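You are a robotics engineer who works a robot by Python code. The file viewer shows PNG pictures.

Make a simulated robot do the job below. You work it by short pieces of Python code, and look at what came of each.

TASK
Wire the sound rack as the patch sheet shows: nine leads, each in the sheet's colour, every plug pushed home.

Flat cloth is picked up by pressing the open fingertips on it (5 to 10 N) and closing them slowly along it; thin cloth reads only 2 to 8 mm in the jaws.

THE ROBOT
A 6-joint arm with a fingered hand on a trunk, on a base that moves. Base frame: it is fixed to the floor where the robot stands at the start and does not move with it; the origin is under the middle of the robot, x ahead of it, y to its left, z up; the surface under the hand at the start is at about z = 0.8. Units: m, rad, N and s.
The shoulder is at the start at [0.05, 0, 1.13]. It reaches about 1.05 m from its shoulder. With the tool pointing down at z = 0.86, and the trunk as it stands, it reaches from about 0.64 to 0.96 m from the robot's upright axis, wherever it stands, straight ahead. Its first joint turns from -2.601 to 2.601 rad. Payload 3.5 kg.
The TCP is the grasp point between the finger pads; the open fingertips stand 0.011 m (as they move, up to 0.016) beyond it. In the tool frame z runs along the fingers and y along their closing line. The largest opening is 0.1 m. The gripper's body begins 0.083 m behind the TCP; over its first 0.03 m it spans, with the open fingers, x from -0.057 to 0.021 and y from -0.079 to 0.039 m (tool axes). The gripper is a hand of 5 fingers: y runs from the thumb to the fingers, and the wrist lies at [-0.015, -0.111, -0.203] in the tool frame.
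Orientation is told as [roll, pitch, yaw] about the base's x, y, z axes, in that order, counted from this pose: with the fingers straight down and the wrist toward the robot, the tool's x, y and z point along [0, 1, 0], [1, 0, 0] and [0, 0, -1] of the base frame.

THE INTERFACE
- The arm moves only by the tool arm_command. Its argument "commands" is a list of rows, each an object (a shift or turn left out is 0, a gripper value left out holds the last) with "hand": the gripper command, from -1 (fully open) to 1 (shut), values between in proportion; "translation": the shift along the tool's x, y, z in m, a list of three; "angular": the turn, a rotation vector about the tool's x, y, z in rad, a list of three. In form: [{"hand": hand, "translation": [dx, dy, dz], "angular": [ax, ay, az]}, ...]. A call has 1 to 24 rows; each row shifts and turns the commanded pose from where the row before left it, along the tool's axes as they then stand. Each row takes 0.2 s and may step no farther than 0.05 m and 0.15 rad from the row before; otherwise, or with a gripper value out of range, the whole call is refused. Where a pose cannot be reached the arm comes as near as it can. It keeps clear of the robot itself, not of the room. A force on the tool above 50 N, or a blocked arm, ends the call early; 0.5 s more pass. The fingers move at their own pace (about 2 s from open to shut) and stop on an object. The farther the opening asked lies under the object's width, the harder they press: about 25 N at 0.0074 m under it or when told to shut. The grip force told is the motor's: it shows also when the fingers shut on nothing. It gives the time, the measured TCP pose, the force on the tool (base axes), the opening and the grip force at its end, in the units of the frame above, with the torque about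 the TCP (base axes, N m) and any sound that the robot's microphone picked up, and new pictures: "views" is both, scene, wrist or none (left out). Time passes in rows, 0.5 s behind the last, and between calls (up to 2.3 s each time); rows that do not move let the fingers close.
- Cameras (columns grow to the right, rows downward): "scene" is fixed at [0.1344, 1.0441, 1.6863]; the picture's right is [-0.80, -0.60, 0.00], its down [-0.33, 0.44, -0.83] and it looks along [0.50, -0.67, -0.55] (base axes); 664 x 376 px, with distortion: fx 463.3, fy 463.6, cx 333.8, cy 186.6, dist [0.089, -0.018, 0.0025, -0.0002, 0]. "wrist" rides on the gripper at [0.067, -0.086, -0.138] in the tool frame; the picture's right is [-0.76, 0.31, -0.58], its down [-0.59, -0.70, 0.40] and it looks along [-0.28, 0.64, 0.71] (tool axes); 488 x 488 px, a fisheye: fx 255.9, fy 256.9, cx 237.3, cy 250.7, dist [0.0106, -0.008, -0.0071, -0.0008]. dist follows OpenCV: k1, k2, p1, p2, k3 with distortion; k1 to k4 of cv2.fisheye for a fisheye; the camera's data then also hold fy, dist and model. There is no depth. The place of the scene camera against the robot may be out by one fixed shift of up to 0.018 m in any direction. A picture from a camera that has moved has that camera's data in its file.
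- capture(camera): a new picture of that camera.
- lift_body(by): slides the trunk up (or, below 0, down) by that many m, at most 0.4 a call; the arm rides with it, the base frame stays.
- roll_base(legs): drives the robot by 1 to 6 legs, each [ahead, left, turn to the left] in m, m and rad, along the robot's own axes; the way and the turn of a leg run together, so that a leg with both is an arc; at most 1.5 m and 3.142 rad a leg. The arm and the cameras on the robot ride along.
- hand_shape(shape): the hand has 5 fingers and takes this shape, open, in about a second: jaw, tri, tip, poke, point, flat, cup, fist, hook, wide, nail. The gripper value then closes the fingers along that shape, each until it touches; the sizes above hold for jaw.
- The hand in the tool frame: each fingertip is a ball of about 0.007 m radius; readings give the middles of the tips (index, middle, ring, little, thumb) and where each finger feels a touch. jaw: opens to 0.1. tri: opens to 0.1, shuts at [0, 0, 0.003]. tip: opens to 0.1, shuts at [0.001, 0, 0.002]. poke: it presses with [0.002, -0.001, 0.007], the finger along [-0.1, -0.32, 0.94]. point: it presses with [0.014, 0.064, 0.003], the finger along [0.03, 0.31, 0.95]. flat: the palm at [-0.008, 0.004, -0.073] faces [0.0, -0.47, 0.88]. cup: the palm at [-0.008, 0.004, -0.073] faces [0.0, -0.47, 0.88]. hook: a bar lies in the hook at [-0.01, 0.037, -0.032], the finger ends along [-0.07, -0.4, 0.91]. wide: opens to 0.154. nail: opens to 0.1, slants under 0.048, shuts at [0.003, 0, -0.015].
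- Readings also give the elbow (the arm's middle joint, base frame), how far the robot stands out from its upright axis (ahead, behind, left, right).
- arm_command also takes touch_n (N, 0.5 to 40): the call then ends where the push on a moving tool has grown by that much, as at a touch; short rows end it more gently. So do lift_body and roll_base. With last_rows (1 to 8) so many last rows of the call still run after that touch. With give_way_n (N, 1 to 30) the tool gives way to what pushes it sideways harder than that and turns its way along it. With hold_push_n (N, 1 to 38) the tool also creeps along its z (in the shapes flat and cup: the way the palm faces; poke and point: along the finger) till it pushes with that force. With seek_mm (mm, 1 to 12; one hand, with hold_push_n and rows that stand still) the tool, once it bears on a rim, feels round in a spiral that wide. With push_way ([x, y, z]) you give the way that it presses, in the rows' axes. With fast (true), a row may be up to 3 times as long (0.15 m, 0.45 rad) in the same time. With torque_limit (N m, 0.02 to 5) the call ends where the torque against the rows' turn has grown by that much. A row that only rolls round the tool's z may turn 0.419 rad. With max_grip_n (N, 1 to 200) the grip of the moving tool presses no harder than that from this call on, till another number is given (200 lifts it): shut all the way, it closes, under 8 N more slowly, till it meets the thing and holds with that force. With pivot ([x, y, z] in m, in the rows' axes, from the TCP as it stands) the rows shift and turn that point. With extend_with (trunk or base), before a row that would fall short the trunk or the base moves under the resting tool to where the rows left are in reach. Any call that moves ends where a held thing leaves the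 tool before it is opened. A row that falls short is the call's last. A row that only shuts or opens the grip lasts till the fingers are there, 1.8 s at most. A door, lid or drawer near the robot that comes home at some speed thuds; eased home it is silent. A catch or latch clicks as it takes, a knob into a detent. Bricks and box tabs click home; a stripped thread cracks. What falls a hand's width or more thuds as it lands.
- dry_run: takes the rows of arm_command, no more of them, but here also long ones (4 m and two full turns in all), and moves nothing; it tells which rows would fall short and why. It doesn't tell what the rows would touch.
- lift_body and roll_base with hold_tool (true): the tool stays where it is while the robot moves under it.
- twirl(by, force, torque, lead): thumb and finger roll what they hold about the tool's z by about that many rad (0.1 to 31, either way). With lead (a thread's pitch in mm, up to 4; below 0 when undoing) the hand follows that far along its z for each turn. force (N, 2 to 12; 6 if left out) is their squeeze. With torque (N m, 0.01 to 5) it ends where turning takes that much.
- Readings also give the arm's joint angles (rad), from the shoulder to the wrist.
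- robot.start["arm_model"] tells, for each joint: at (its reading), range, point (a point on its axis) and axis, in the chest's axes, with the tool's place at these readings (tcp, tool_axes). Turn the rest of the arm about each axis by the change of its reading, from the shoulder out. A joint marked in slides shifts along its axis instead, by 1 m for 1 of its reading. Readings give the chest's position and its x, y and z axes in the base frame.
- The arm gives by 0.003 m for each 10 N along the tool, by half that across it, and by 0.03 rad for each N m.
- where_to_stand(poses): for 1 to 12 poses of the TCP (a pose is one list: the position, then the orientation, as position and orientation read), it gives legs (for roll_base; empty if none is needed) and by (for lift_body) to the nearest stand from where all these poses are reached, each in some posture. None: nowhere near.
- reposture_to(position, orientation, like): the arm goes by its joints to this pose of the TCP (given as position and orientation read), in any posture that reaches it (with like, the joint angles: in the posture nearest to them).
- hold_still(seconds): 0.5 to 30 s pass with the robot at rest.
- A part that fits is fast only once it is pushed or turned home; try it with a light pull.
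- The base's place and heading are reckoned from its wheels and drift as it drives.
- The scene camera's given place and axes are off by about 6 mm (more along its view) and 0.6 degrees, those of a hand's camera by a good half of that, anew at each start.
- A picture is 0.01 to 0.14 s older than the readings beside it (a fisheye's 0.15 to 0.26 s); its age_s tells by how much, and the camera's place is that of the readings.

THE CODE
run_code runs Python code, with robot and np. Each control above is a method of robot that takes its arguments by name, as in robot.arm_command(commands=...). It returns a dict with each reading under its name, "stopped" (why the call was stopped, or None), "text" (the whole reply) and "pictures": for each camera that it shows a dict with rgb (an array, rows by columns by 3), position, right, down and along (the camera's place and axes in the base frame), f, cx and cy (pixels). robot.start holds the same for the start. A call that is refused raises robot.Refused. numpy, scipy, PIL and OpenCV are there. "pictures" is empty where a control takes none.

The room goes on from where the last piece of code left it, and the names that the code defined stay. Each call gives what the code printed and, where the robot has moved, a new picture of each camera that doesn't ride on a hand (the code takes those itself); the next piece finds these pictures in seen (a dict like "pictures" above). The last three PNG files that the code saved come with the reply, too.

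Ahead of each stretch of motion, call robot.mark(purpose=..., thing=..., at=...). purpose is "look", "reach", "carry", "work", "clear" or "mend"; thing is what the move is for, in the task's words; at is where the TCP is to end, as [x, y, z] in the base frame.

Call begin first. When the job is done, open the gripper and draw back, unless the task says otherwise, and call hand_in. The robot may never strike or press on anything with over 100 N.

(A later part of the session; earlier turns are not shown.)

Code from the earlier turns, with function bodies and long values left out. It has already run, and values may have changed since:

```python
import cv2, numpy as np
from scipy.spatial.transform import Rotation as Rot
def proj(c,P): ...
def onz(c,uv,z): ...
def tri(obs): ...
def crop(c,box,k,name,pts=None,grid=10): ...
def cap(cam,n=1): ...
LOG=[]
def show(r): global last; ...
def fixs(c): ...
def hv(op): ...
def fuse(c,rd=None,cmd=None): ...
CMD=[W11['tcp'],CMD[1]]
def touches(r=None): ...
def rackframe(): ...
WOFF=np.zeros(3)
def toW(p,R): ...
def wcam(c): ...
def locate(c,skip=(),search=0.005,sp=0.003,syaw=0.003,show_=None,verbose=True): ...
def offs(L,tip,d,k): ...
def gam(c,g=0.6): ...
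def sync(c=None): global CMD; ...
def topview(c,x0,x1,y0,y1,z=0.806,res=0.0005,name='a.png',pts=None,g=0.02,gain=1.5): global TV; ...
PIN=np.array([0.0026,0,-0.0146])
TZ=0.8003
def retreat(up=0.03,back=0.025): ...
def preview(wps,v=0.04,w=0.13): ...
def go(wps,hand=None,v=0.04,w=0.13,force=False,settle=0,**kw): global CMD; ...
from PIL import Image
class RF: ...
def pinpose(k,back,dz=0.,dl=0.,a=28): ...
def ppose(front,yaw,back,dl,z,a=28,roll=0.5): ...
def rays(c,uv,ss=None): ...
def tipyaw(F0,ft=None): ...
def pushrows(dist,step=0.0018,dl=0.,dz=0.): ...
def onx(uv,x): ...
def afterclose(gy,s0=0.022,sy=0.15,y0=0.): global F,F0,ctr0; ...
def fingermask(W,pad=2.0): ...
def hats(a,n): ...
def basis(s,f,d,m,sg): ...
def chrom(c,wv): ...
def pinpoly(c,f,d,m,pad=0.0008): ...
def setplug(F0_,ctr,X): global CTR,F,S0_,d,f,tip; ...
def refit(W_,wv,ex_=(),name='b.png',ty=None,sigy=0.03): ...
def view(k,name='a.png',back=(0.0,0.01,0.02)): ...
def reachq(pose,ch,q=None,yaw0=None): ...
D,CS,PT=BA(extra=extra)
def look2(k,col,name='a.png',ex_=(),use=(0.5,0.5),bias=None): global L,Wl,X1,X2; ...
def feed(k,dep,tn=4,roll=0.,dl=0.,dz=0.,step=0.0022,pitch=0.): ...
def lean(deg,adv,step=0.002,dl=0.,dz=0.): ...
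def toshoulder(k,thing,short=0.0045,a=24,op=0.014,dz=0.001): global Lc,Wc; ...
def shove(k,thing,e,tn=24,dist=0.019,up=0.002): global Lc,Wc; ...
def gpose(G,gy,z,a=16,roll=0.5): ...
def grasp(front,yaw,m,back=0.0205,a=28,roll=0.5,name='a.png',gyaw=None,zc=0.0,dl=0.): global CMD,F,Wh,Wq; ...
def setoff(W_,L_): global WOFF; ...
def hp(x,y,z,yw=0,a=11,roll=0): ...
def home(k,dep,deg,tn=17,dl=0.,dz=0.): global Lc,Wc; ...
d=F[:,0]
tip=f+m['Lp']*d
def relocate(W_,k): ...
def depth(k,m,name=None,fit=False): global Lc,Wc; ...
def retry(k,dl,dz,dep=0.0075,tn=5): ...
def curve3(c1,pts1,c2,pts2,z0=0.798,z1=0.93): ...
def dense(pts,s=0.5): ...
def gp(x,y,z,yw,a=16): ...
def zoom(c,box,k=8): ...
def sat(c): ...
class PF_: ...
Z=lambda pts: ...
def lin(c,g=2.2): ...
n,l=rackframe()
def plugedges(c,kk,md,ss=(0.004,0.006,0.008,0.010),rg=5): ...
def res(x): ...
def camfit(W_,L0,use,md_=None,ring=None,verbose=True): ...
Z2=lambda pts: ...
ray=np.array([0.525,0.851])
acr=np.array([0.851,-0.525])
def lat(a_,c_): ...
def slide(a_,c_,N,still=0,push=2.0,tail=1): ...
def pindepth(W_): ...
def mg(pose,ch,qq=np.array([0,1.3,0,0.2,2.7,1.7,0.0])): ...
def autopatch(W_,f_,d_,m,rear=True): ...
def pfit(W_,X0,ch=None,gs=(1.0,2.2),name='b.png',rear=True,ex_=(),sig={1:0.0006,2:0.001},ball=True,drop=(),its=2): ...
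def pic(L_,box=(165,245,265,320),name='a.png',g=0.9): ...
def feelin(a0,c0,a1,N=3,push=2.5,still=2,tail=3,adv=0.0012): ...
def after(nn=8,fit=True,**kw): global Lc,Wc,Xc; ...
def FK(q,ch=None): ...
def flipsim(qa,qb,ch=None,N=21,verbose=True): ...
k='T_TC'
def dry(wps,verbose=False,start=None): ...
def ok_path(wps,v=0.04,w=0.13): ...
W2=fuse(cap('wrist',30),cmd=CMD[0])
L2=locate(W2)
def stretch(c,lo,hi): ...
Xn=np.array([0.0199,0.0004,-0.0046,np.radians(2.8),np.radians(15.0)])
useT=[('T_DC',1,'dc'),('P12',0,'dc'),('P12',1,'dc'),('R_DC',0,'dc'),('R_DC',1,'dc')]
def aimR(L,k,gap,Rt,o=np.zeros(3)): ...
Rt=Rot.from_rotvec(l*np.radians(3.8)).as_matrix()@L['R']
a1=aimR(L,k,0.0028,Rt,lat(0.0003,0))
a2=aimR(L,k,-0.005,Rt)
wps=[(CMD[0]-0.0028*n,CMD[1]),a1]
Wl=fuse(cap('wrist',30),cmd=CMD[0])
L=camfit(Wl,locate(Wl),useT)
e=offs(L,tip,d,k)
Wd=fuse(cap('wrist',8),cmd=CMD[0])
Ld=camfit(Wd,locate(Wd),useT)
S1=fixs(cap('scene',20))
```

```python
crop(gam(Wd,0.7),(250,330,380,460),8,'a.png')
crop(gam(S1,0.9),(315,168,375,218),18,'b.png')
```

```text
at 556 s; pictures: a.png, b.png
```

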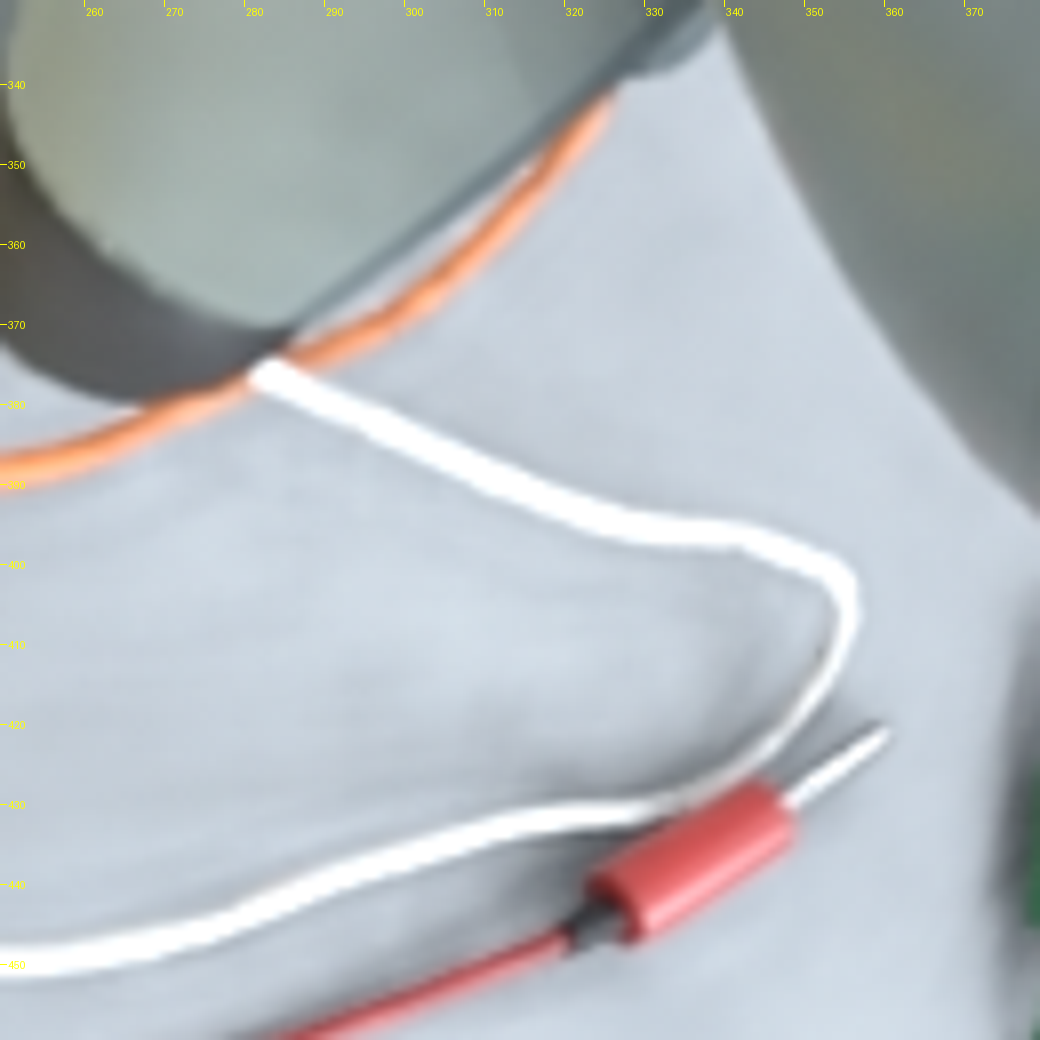

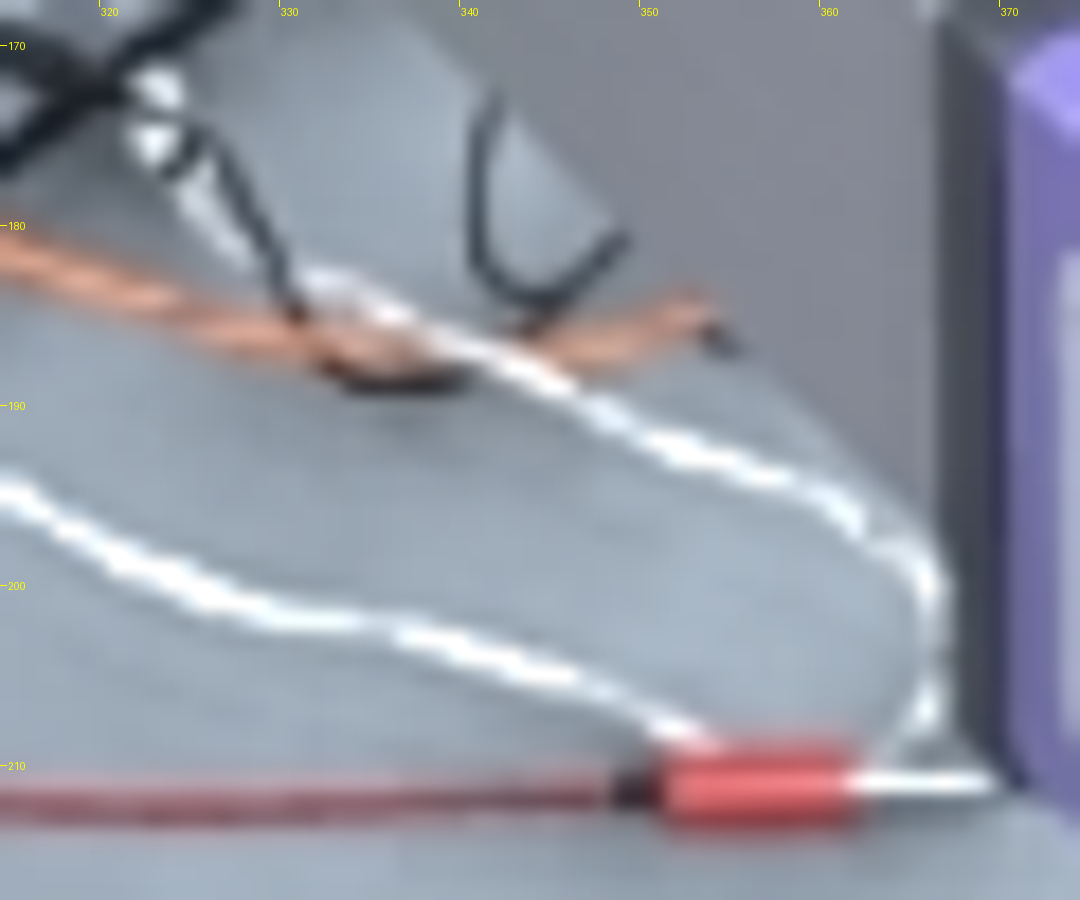

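```python
sw=[(324.5,177.5),(327.5,181),(332,183),(336,185),(340,186.7),(344,188.2),(348,190.5),(352,192.5),(357,194),(361,195.8),(365.5,199),(366.3,203),(366,207),(362.5,210)]
ww=[(283,376),(292,380.5),(302,385.3),(312,390.3),(322,394),(332,396),(342,397),(350,399.5),(355,404),(354,411),(350,418),(344,424)]
CW=curve3(Ld,ww,S1,sw); print(CW.round(3))
so=[(311,180.5),(315,181.8),(323,184.5),(329,186.3),(336,187.3),(342,187.5),(348,187),(353.5,185),(358,182.5)]
wo=[(215,386),(235,389),(250,388.5),(265,383.5),(283,376),(298,369),(310,359),(320,348)]
CO=curve3(Ld,wo,S1,so); print(CO.round(3))
print(onz(Ld,(347,431),TZ+0.0072),onz(Ld,(326,443),TZ+0.0072))
```

```text
[[0.884 0.033 0.834 0.029]
 [0.873 0.035 0.835 0.067]
 [0.861 0.037 0.837 0.065]
 [0.848 0.039 0.838 0.044]
 [0.833 0.038 0.836 0.055]
 [0.818 0.036 0.834 0.061]
 [0.803 0.033 0.833 0.031]
 [0.789 0.033 0.831 0.037]
 [0.773 0.034 0.824 0.039]
 [0.792 0.05  0.847 0.022]
 [0.764 0.05  0.809 0.046]
 [0.768 0.058 0.803 0.028]]
[[ 0.949  0.072  0.844  0.02 ]
 [ 0.93   0.067  0.841  0.085]
 [ 0.915  0.06   0.837  0.062]
 [ 0.9    0.047  0.831  0.068]
 [ 0.881  0.031  0.827  0.063]
 [ 0.866  0.017  0.826  0.068]
 [ 0.854  0.     0.827  0.01 ]
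 [ 0.846 -0.016  0.831  0.039]]
[[0.7636 0.0675 0.8075]] [[0.7917 0.0883 0.8075]]
at 556 s; pictures: none, as the robot has not moved
```

```python
Gc=np.array([0.859,0.037,0.837]); cy=-6
wps=[retreat(0.004,0.03),gp(0.885,0.034,0.905,-3,20),gp(Gc[0]-0.004,Gc[1],Gc[2]+0.026,cy,20)]; preview(wps)
robot.mark(purpose='mend',thing='fallen plug of the white lead, by its cable',at=[float(x) for x in Gc])
if ok_path(wps): go(wps,hand=hv(0.018),v=0.03,settle=2)
W3=fuse(cap('wrist',5),cmd=CMD[0]); L3=locate(W3)
crop(gam(L3,0.7),(110,220,310,380),5,'a.png',proj(L3,np.r_[CW[:9,:3],[Gc]]))
```

```text
rows 5 margins [1.9761 0.6624 0.0282 2.2661 1.1197 1.49  ] jump 0.07 q [ 0.5896  1.3256  0.      0.2344 -0.5962 -0.8148  1.512 ] {'wrist': 0.137, 'base': 0.109, 'cam': 0.072, 'fore': 0.184, 'palm': 0.083, 'kn': 0.11}
t 557.6 stop: None | p [0.8539, 0.0317, 0.8495] o [0.356, -0.001, -1.683] F [0.5, 0.5, 0.9] T [-0.02, -0.01, -0.01] open 0.0173 grip 0.0 
   q [0.576, 1.326, 0.0, 0.23, -0.599, -0.812, 1.52] chest [0.159, 0.5356, 1.2069]
   >> mean force: [-0.25, 0.32, -0.28]
   >> joints allow a turn about the tool's z of: [1.047, -0.698]
locate ['T_TC'] shift mm [0.9 0.3 0.3] rot deg [-0.   -0.01  0.01] max res px 0.01
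at 558 s; pictures: scene, a.png
```

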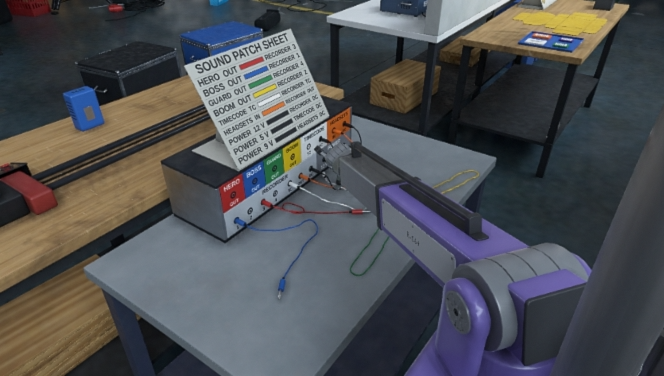

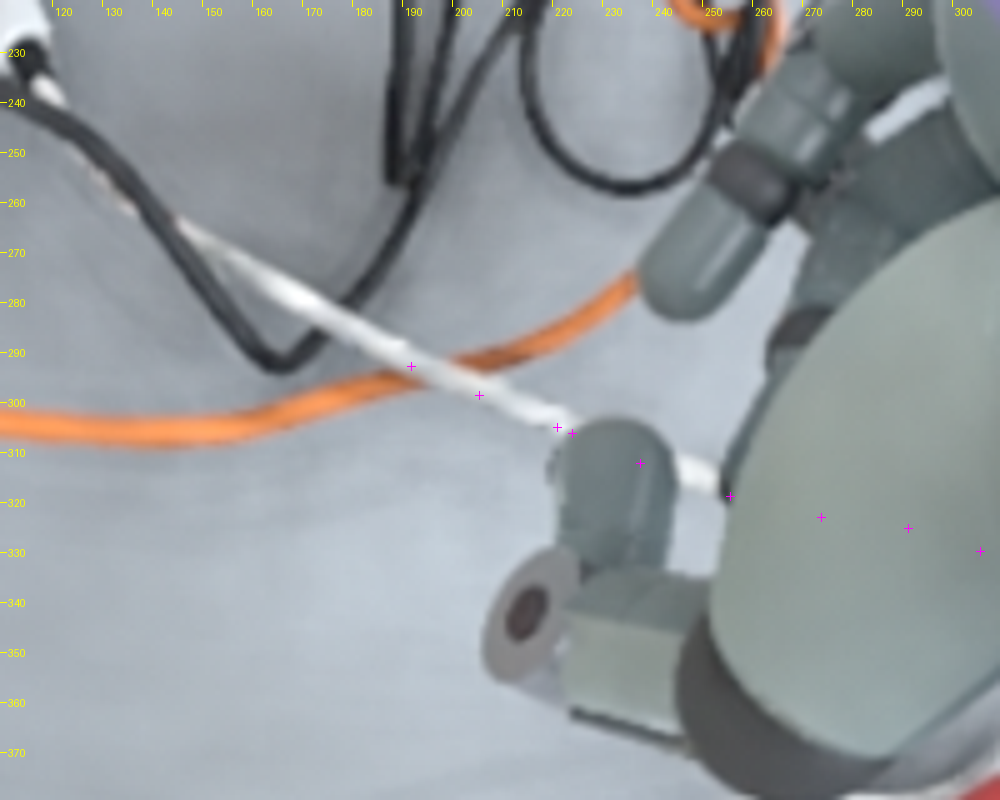

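```python
go([gp(Gc[0],Gc[1]-0.0005,Gc[2]+0.0005,cy,20)],v=0.008,settle=1)
show(robot.arm_command(commands=[{'hand':1.0},{}],max_grip_n=10)); W4=sync(fuse(cap('wrist',3)))
crop(gam(W4,0.7),(150,230,300,350),6,'a.png')
```

```text
t 558.9 stop: None | p [0.8576, 0.0312, 0.8246] o [0.353, 0.001, -1.684] F [-0.4, -0.1, -0.2] T [0.03, -0.02, -0.01] open 0.0173 grip 0.1 
   q [0.574, 1.292, 0.0, 0.243, -0.62, -0.785, 1.55] chest [0.159, 0.5355, 1.2069]
   >> joints allow a turn about the tool's z of: [1.047, -0.524]
t 560.7 stop: None | p [0.8575, 0.0313, 0.8246] o [0.353, 0.001, -1.684] F [0.4, 0.1, 0.5] T [0.0, -0.03, 0.0] open 0.0001 grip 10.3 
   q [0.574, 1.292, 0.0, 0.243, -0.62, -0.785, 1.55] chest [0.159, 0.5356, 1.2069]
   >> mean force: [-0.01, -0.09, -0.08]
   >> joints allow a turn about the tool's z of: [1.047, -0.524]
at 561 s; pictures: scene, a.png
```

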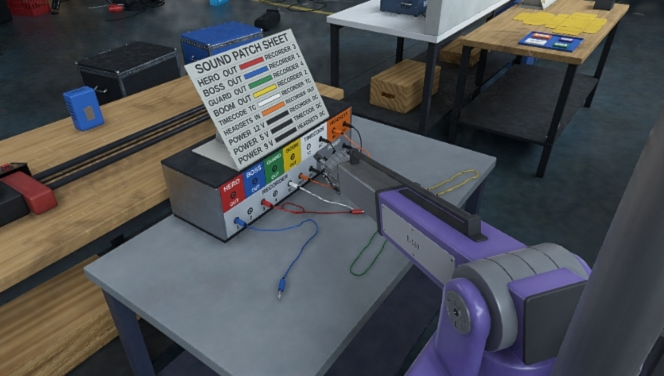

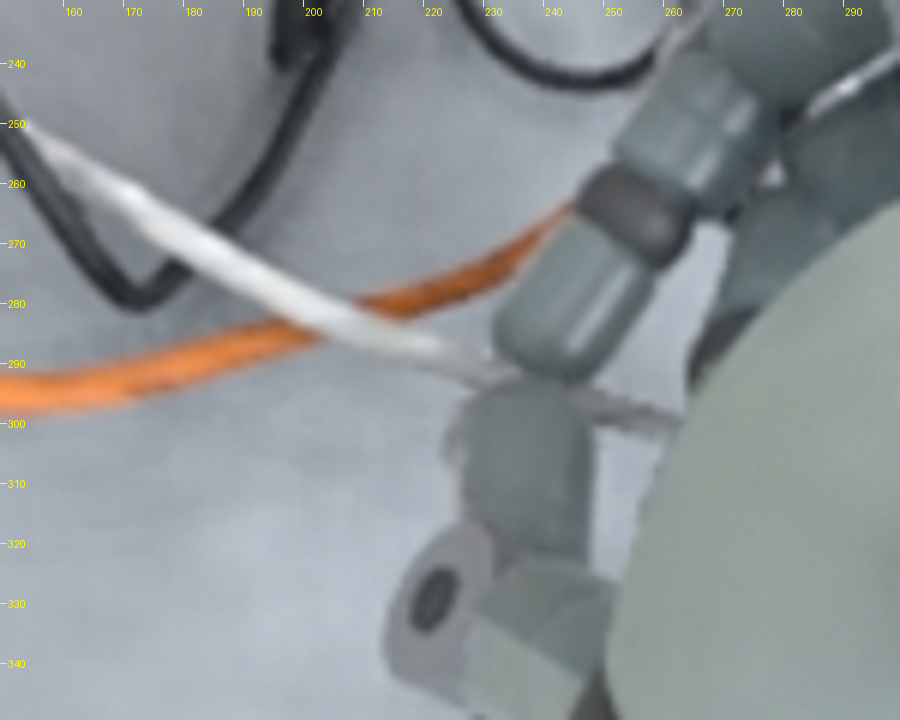

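```python
for r_ in LOG[202:213]: print(r_['time'],r_['position'],r_['opening'],r_['finger_force'],touches(r_),r_['fingertips'][0],r_['fingertips'][4])
print(last['fingertips'])
c3=curve3(wcam(W4),[(200,281),(215,286.5),(228,290.5),(250,297),(260,300)],L3,[(170,279),(190,291),(205,298),(222,305),(248,314),(262,320)]); print(c3.round(4))
Wp=toW(W4['tcp'],W4['R']); print(Wp[0]+Wp[1]@PIN)
```

```text
443.4 [0.8796, -0.0408, 0.8723] 0.0199 0.1 [None, None, None, None, None] [0.0034, 0.0176, -0.014] [0.003, -0.0183, -0.0153]
444.9 [0.8879, -0.0458, 0.848] 0.0199 0.0 [None, None, None, None, None] [0.0034, 0.0176, -0.014] [0.003, -0.0183, -0.0153]
446.5 [0.8879, -0.0458, 0.8481] 0.0001 19.9 [None, None, None, None, None] [0.0058, 0.0052, -0.0153] [0.0039, -0.0095, -0.0155]
450.8 [0.9146, -0.1258, 1.0411] 0.0001 20.0 [None, None, None, None, None] [0.0047, 0.0026, -0.0174] [0.003, -0.0065, -0.0155]
454.8 [0.7504, -0.0494, 0.9695] 0.0001 19.7 [None, None, None, None, None] [0.0047, 0.0026, -0.0174] [0.0019, -0.007, -0.0158]
458.3 [0.7205, 0.0814, 0.8242] 0.0001 20.2 [None, None, None, None, None] [0.0047, 0.0026, -0.0174] [0.0019, -0.007, -0.0158]
459.6 [0.7141, 0.0987, 0.8191] 0.0001 20.3 [None, None, None, None, None] [0.0047, 0.0026, -0.0174] [0.0019, -0.007, -0.0158]
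460.8 [0.7141, 0.0988, 0.819] 0.025 0.1 [None, None, None, None, None] [0.0026, 0.0197, -0.0137] [0.0026, -0.0202, -0.0149]
463.5 [0.7842, 0.0065, 0.8446] 0.025 0.2 [None, None, None, None, None] [0.0026, 0.0197, -0.0137] [0.0026, -0.0202, -0.0149]
464.8 [0.7571, 0.0126, 0.8248] 0.019 0.0 [None, None, None, None, None] [0.0025, 0.0169, -0.0138] [0.0022, -0.0172, -0.0156]
466.8 [0.7507, 0.0023, 0.794] 0.019 0.1 [[-0.0018, 0.0154, -0.0072], None, None, None, None] [0.0025, 0.0169, -0.0138] [0.0022, -0.0172, -0.0156]
[[0.0054, 0.0048, -0.0158], [-0.0083, -0.014, -0.0366], [-0.0234, -0.0187, -0.0455], [-0.0318, -0.0168, -0.0534], [0.0024, -0.0089, -0.0149]]
[[0.8841 0.0149 0.798  0.8718]
 [0.8714 0.0175 0.802  0.1143]
 [0.8624 0.0262 0.8174 0.0683]
 [0.8487 0.0342 0.832  0.0171]
 [0.8425 0.0364 0.836  0.0997]]
[0.8576 0.037  0.8388]
at 561 s; pictures: none, as the robot has not moved
```

```python
wps=[gp(0.857,0.033,0.875,cy,20),gp(0.845,0.022,0.95,-4,20),gp(0.80,0.012,1.0,0,16),gp(0.765,0.005,1.0,0,14)]; preview(wps,v=0.018)
robot.mark(purpose='mend',thing='fallen plug of the white lead: lay it out in the open',at=[0.69,0.0,0.86])
if ok_path(wps,v=0.018): go(wps,hand=1.0,max_grip_n=20,v=0.018,settle=3)
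W5=fuse(cap('wrist',4),cmd=CMD[0]); L5=locate(W5)
crop(gam(L5,0.7),(60,170,400,470),3,'a.png')
S1=fixs(cap('scene',8)); crop(gam(S1,0.8),(270,120,410,235),8,'b.png')
```

```text
rows 14 margins [1.8537 0.6415 0.0907 2.2541 1.044  1.4692] jump 0.05 q [ 0.7119  1.5264  0.      0.1709 -0.4177 -0.9631  1.0878] {'wrist': 0.166, 'base': 0.157, 'cam': 0.101, 'fore': 0.215, 'palm': 0.146, 'kn': 0.177}
t 564.3 stop: None | p [0.7649, -0.001, 0.9859] o [0.241, 0.001, -1.573] F [-0.7, -0.8, 0.0] T [-0.01, -0.02, -0.02] open 0.0001 grip 19.8 
   q [0.7, 1.529, 0.0, 0.171, -0.417, -0.965, 1.084] chest [0.1588, 0.5354, 1.2069]
   >> mean force: [0.54, 0.11, -0.34]
   >> joints allow a turn about the tool's z of: [1.571, -2.793]
no sockets
at 568 s; pictures: scene, a.png, b.png
```

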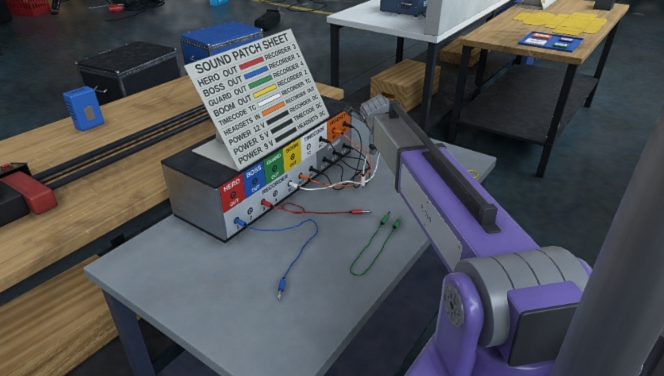

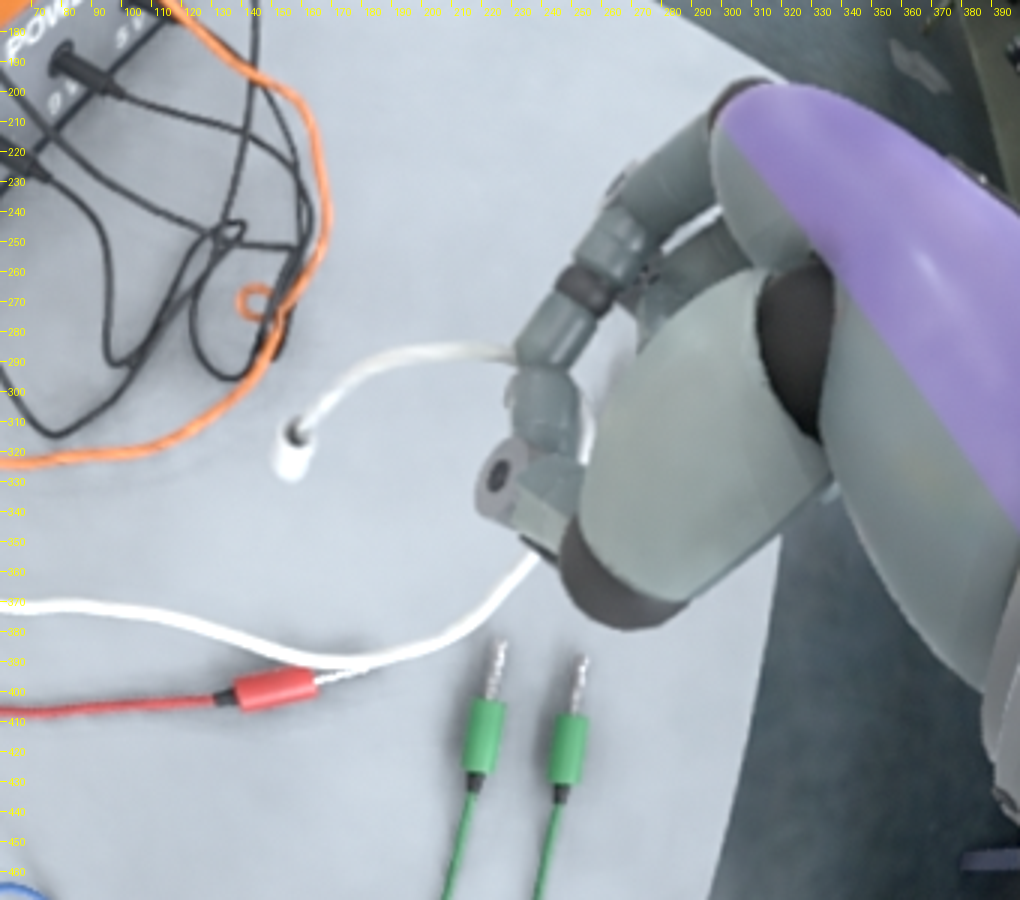

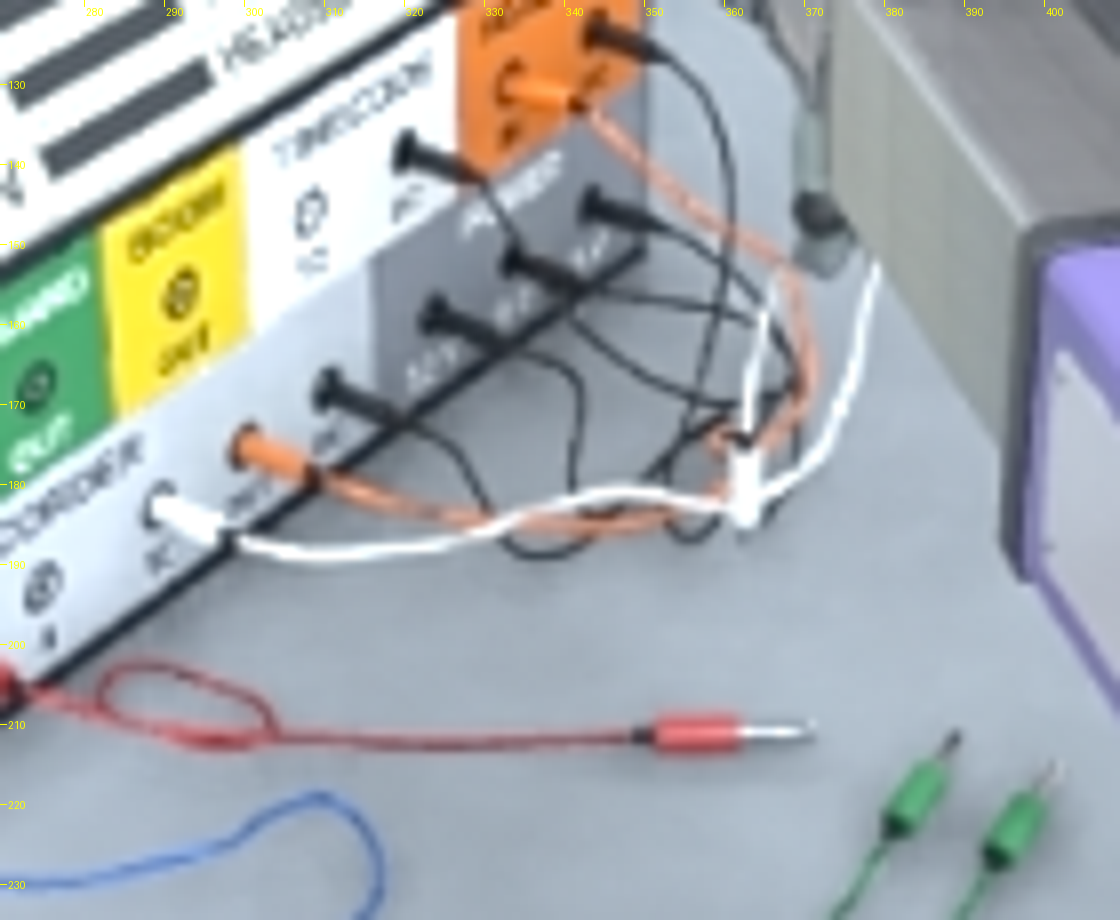

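```python
pr=tri([(S1,(362.5,175.5)),(L5,(158,315))]); pf_=tri([(S1,(362.5,184.5)),(L5,(156.7,324))]); print(pr,pf_)
Wp=toW(W5['tcp'],W5['R']); print(Wp[0]+Wp[1]@PIN)
topview(L5,0.62,0.95,-0.12,0.16,res=0.0004,name='a.png',g=0.02,gain=1.2)
```

```text
(array([0.8102, 0.0021, 0.8853]), [array([-0.1,  0. ]), array([ 0.4, -0.1])]) (array([0.8089, 0.0011, 0.8513]), [array([0.1, 0. ]), array([-0.1,  0. ])])
[0.7662 0.0043 1.0013]
at 568 s; pictures: a.png
```

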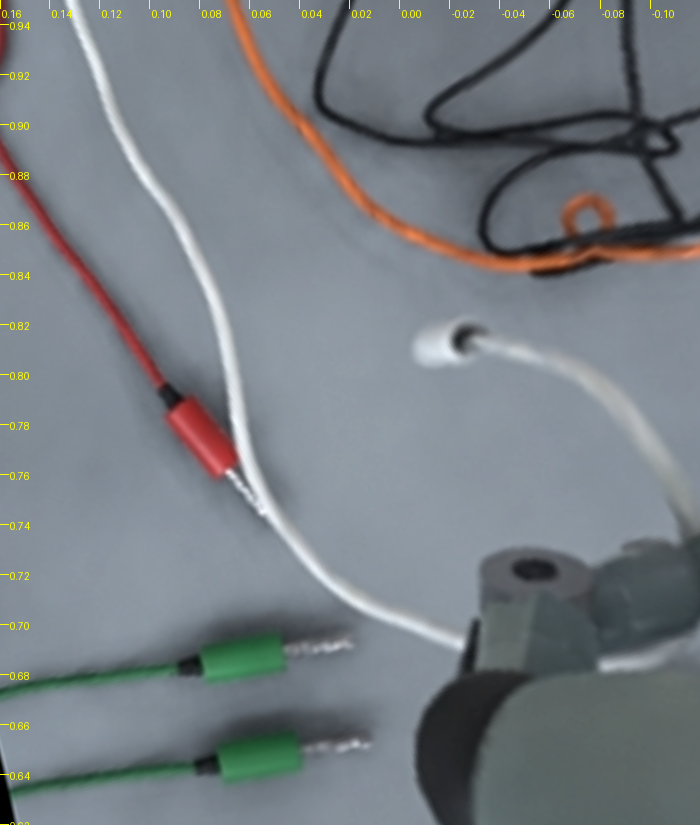

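```python
wps=[gp(0.772,0.004,0.968,0,14),gp(0.74,0.004,0.938,0,16),gp(0.70,0.003,0.893,0,18),gp(0.675,0.002,0.85,0,18)]; preview(wps,v=0.014)
if ok_path(wps,v=0.014): go(wps,v=0.014,settle=2)
W5=fuse(cap('wrist',4),cmd=CMD[0]); L5=locate(W5)
crop(gam(L5,0.7),(40,150,340,420),3,'a.png')
S1=fixs(cap('scene',8)); crop(gam(S1,0.8),(300,150,440,250),8,'b.png')
```

```text
rows 15 margins [1.7353 0.6001 0.1269 2.4284 1.0523 1.8836] jump 0.03 q [ 0.8304  1.2633  0.      0.1269 -0.3995 -0.6259  1.1007] {'wrist': 0.28, 'base': 0.257, 'cam': 0.212, 'fore': 0.319, 'palm': 0.233, 'kn': 0.26}
t 571.2 stop: None | p [0.675, -0.0059, 0.8375] o [0.307, -0.002, -1.572] F [0.6, 0.4, -0.1] T [-0.01, -0.02, -0.01] open 0.0001 grip 19.6 
   q [0.819, 1.265, 0.0, 0.127, -0.405, -0.63, 1.098] chest [0.1583, 0.5361, 1.2076]
   >> mean force: [0.48, 0.37, -0.06]
   >> joints allow a turn about the tool's z of: [2.269, -0.349]
no sockets
at 571 s; pictures: scene, a.png, b.png
```

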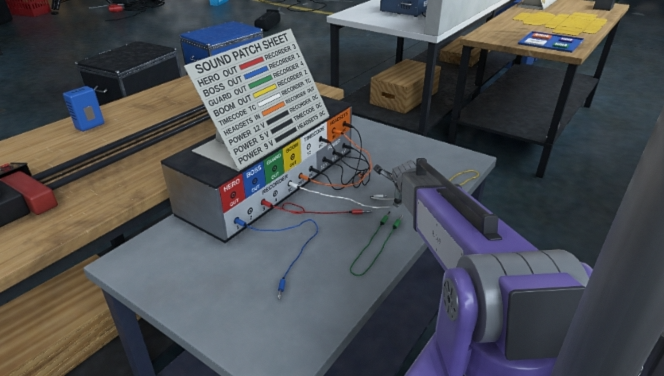

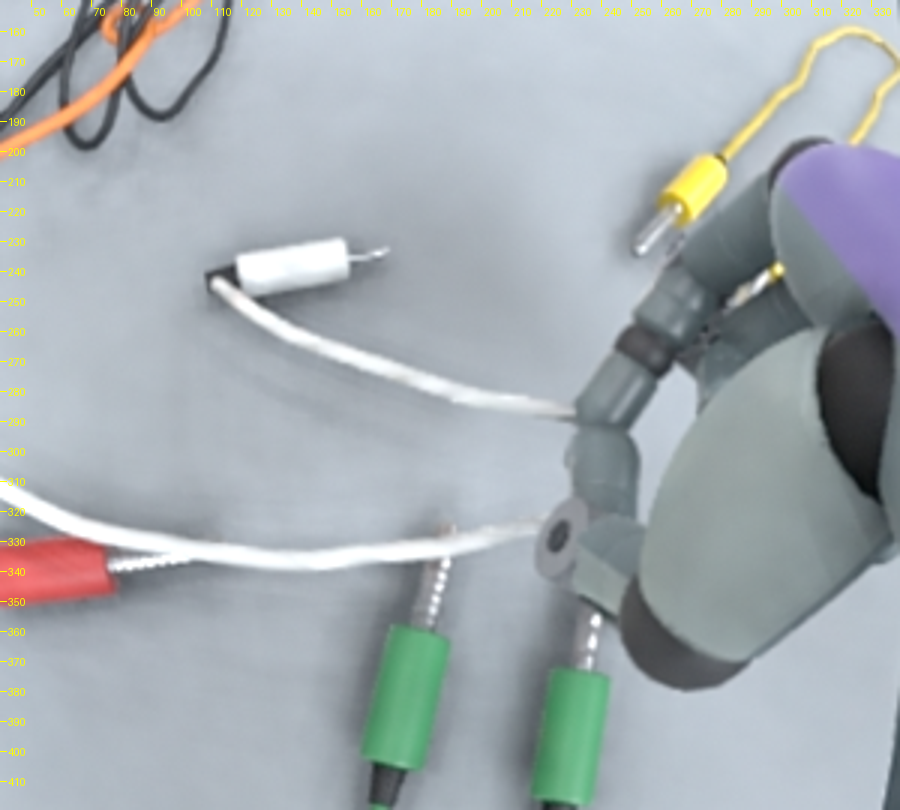

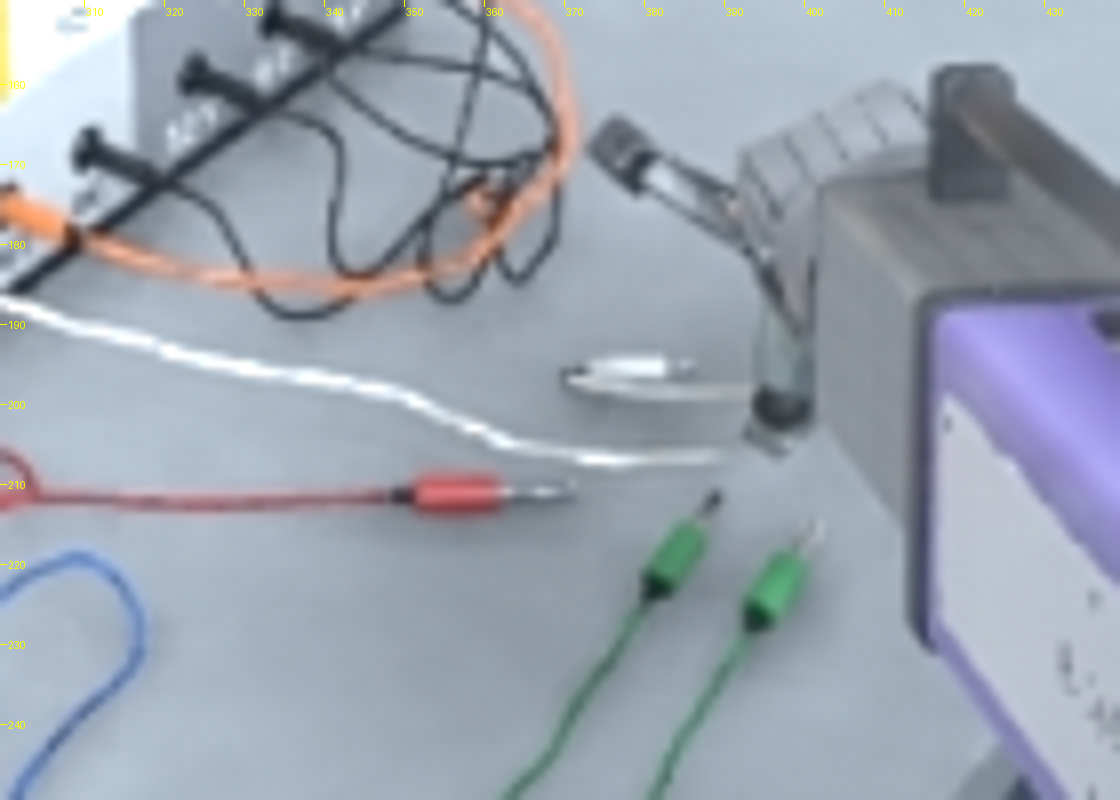

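```python
print(tri([(S1,(372.5,195.7)),(L5,(119,241.5))])); print(tri([(S1,(382.5,195.2)),(L5,(155,235.3))])); print(tri([(S1,(386,195)),(L5,(168.5,233))]))
print(onz(L5,(119,241.5),TZ+0.0061),onz(L5,(155,235.3),TZ+0.0061))
print(curve3(L5,[(113,245),(125,254),(145,264),(170,274),(195,282),(225,286)],S1,[(369.5,197),(375,197.8),(382,198.3),(388,198.5),(393,198.3)]).round(3))
topview(L5,0.60,0.92,-0.16,0.14,res=0.0004,name='a.png',g=0.02,gain=1.2)
```

```text
(array([ 0.7788, -0.0158,  0.8106]), [array([0.3, 0.1]), array([-1.2, -0.3])])
(array([ 0.7556, -0.0384,  0.8102]), [array([0.2, 0. ]), array([-0.7,  0.1])])
(array([ 0.7469, -0.0466,  0.8103]), [array([ 0.3, -0.1]), array([-1.1,  0.3])])
[[ 0.7797 -0.0185  0.8064]] [[ 0.7563 -0.0414  0.8064]]
[[ 0.783 -0.014  0.804  0.03 ]
 [ 0.766 -0.007  0.813  0.041]
 [ 0.744 -0.002  0.824  0.005]
 [ 0.722  0.002  0.835  0.027]
 [ 0.704  0.004  0.843  0.042]
 [ 0.686  0.005  0.858  2.779]]
at 571 s; pictures: a.png
```

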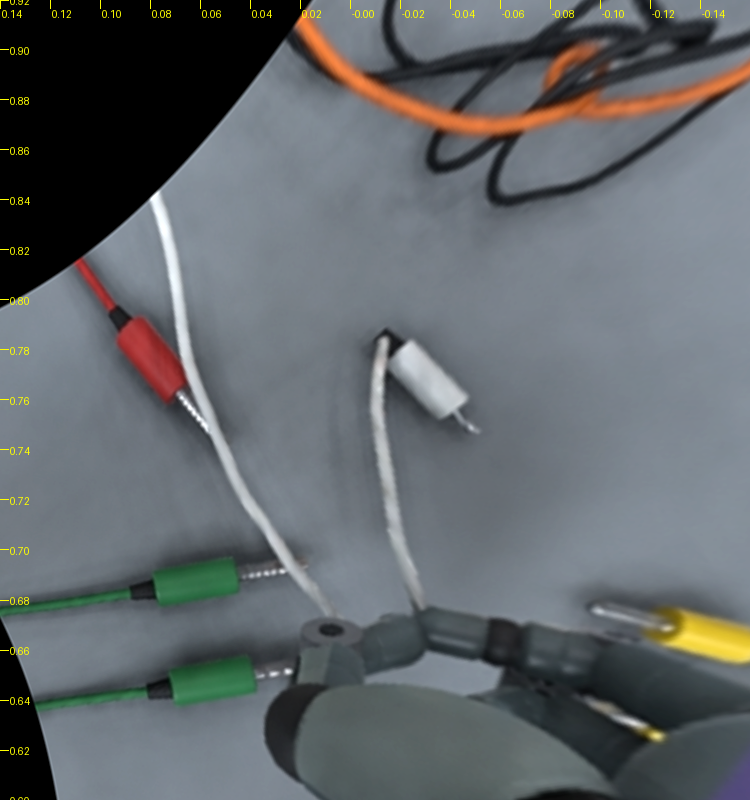

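```python
wps=[gp(0.652,0.058,0.848,-22,18)]; preview(wps,v=0.012,w=0.08)
if ok_path(wps,v=0.012,w=0.08): go(wps,v=0.012,w=0.08,settle=2)
W5=fuse(cap('wrist',4),cmd=CMD[0]); L5=wcam(W5)
topview(L5,0.60,0.92,-0.14,0.16,res=0.0004,name='a.png',g=0.02,gain=1.2)
```

```text
rows 6 margins [1.7476 0.5777 0.0953 2.156  1.1349 1.2738] jump 0.14 q [ 0.7029  1.2409  0.      0.0953 -0.7063 -0.8722  1.7282] {'wrist': 0.327, 'base': 0.333, 'cam': 0.276, 'fore': 0.368, 'palm': 0.333, 'kn': 0.366}
t 573.9 stop: None | p [0.6536, 0.0498, 0.835] o [0.309, 0.001, -1.958] F [0.7, -0.1, -0.3] T [0.0, -0.01, -0.01] open 0.0001 grip 19.6 
   q [0.691, 1.244, 0.0, 0.096, -0.7, -0.874, 1.717] chest [0.1584, 0.5363, 1.2076]
   >> mean force: [0.36, -0.06, 0.01]
   >> joints allow a turn about the tool's z of: [1.92, -0.698]
at 574 s; pictures: scene, a.png
```

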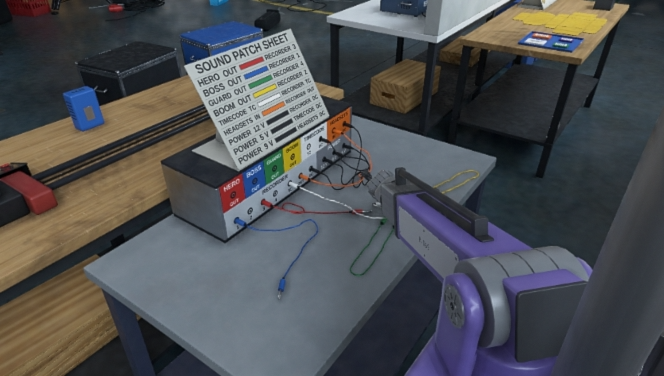

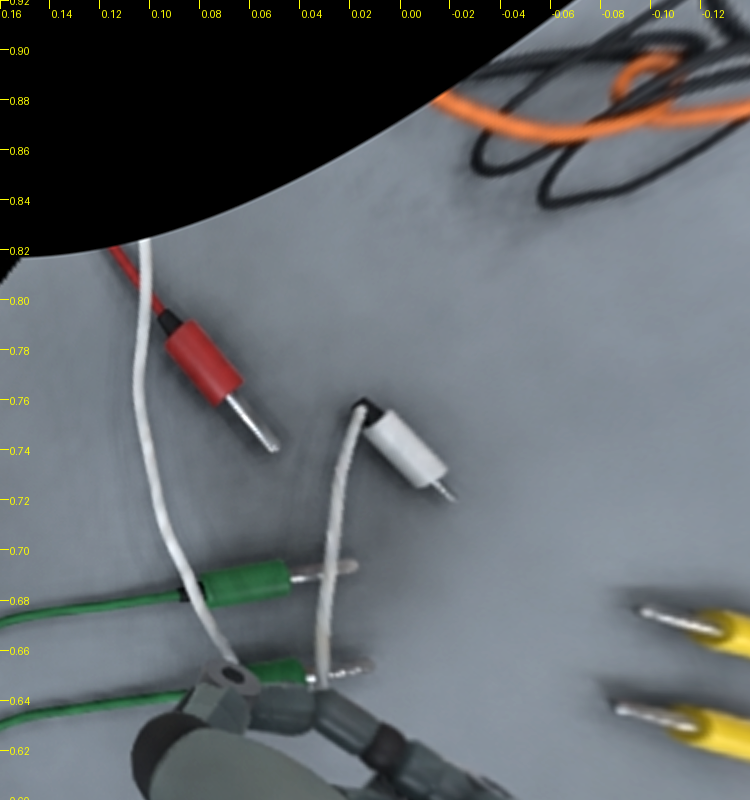

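```python
wps=[gp(0.675,0.045,0.90,-14,17),gp(0.725,0.025,0.965,-8,15),gp(0.765,0.017,0.992,-6,14),gp(0.785,0.016,0.985,-6,14)]; preview(wps,v=0.016)
if ok_path(wps,v=0.016): go(wps,v=0.016,settle=2)
W5=fuse(cap('wrist',4),cmd=CMD[0]); L5=wcam(W5)
crop(gam(L5,0.7),(60,170,400,470),3,'a.png')
S1=fixs(cap('scene',8)); crop(gam(S1,0.8),(300,140,420,235),9,'b.png')
```

```text
rows 15 margins [1.8474 0.5904 0.0953 2.1691 0.9949 1.3056] jump 0.06 q [ 0.6615  1.5039  0.      0.1868 -0.5074 -1.0122  1.2659] {'wrist': 0.262, 'base': 0.24, 'cam': 0.198, 'fore': 0.302, 'palm': 0.217, 'kn': 0.247}
t 577.7 stop: None | p [0.7838, 0.01, 0.9702] o [0.245, 0.0, -1.679] F [1.0, -0.4, 0.1] T [-0.02, -0.03, 0.02] open 0.0001 grip 19.5 
   q [0.648, 1.504, 0.0, 0.185, -0.508, -1.011, 1.267] chest [0.1586, 0.5361, 1.2076]
   >> mean force: [0.07, 0.38, -0.37]
   >> joints allow a turn about the tool's z of: [1.396, -2.967]
at 578 s; pictures: scene, a.png, b.png
```

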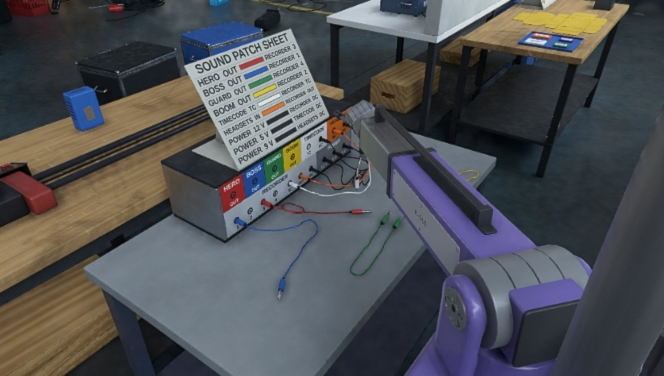

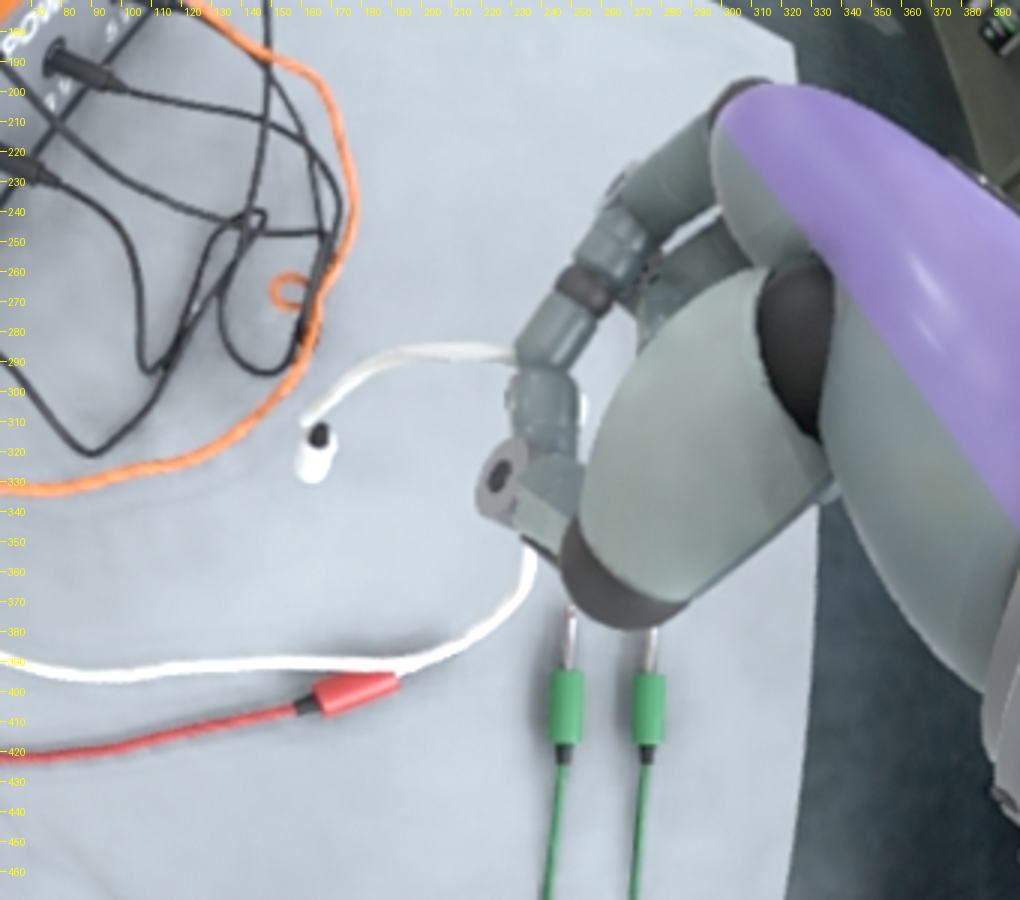

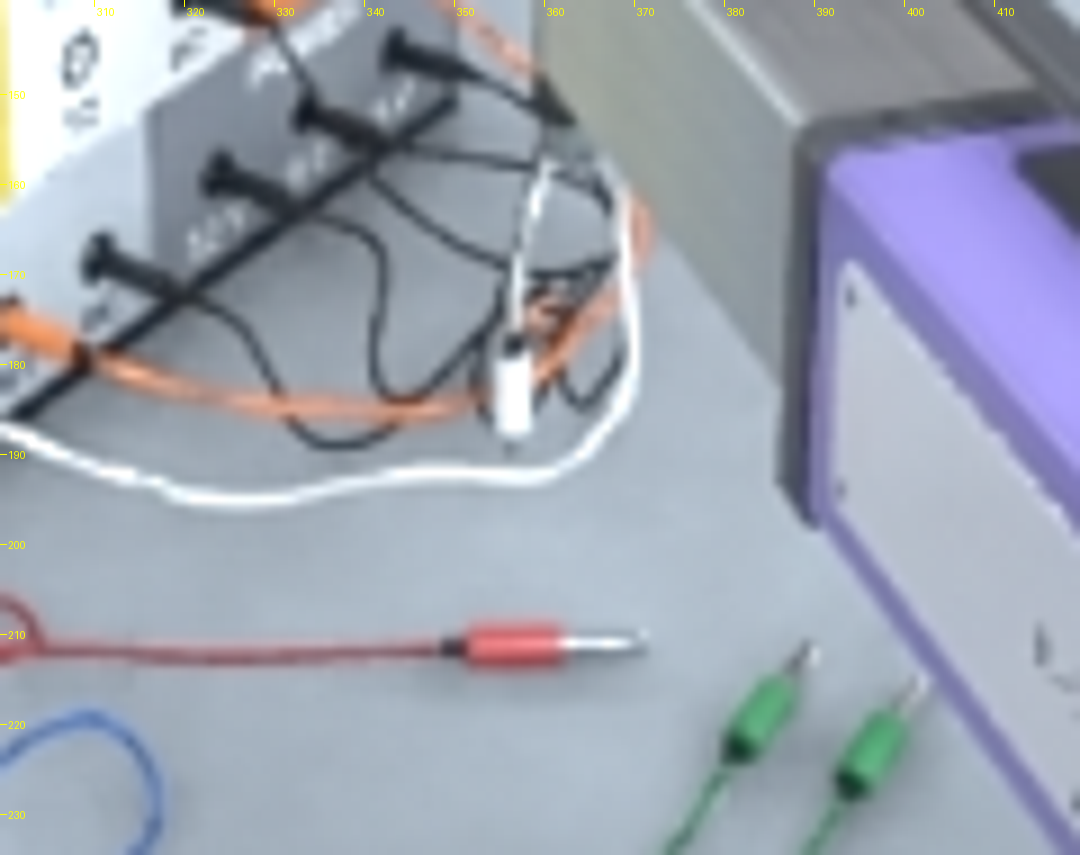

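```python
W5=fuse(cap('wrist',15),cmd=CMD[0]); L5=wcam(W5)
crop(L5,(135,275,205,340),14,'a.png')
print(tri([(S1,(356.5,179)),(L5,(165,317))]),tri([(S1,(356.3,187.5)),(L5,(163.5,325))]))
Wp=toW(W5['tcp'],W5['R']); print(Wp[0]+Wp[1]@PIN)
```

```text
(array([0.8238, 0.0112, 0.8722]), [array([ 0.6, -0.1]), array([-1.8,  0.8])]) (array([0.8227, 0.0102, 0.8399]), [array([ 1. , -0.2]), array([-2.6,  1.1])])
[0.7856 0.016  0.9847]
at 578 s; pictures: a.png
```

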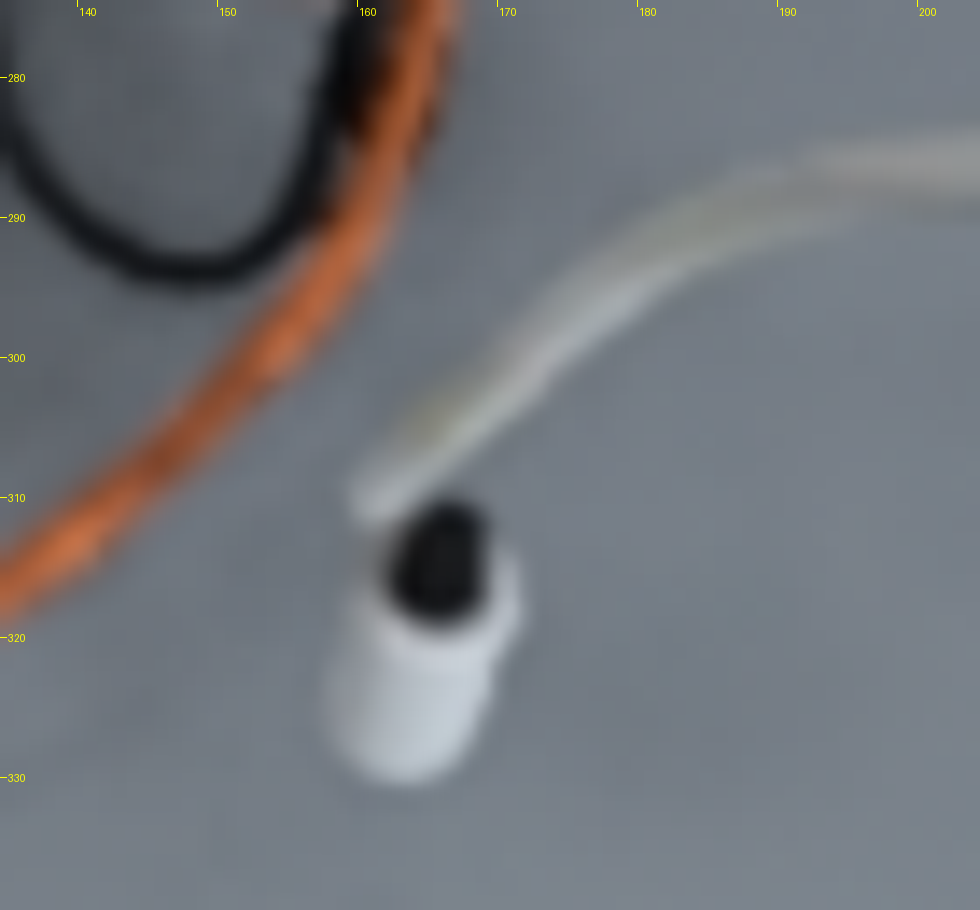

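```python
ims=[zoom(L5,(135,285,195,340),7)]
for i in range(2):
    show(robot.hold_still(seconds=1.0)); W5=fuse(cap('wrist',6),cmd=CMD[0]); L5=wcam(W5); ims.append(zoom(L5,(135,285,195,340),7))
Image.fromarray(np.hstack(ims)).save('a.png')
```

```text
t 579.0 stop: None | p [0.7837, 0.0099, 0.9702] o [0.246, 0.0, -1.679] F [-0.1, -0.1, -0.4] T [0.01, -0.01, -0.02] open 0.0001 grip 20.7 
   q [0.648, 1.504, 0.0, 0.185, -0.508, -1.011, 1.267] chest [0.1586, 0.5361, 1.2076]
   >> mean force: [0.04, -0.04, 0.03]
t 580.0 stop: None | p [0.7837, 0.0099, 0.9702] o [0.246, 0.0, -1.679] F [0.0, -0.5, -0.4] T [0.02, 0.01, 0.0] open 0.0001 grip 19.8 
   q [0.648, 1.504, 0.0, 0.185, -0.508, -1.011, 1.267] chest [0.1586, 0.5361, 1.2076]
   >> mean force: [-0.04, 0.01, -0.38]
at 580 s; pictures: scene, a.png
```

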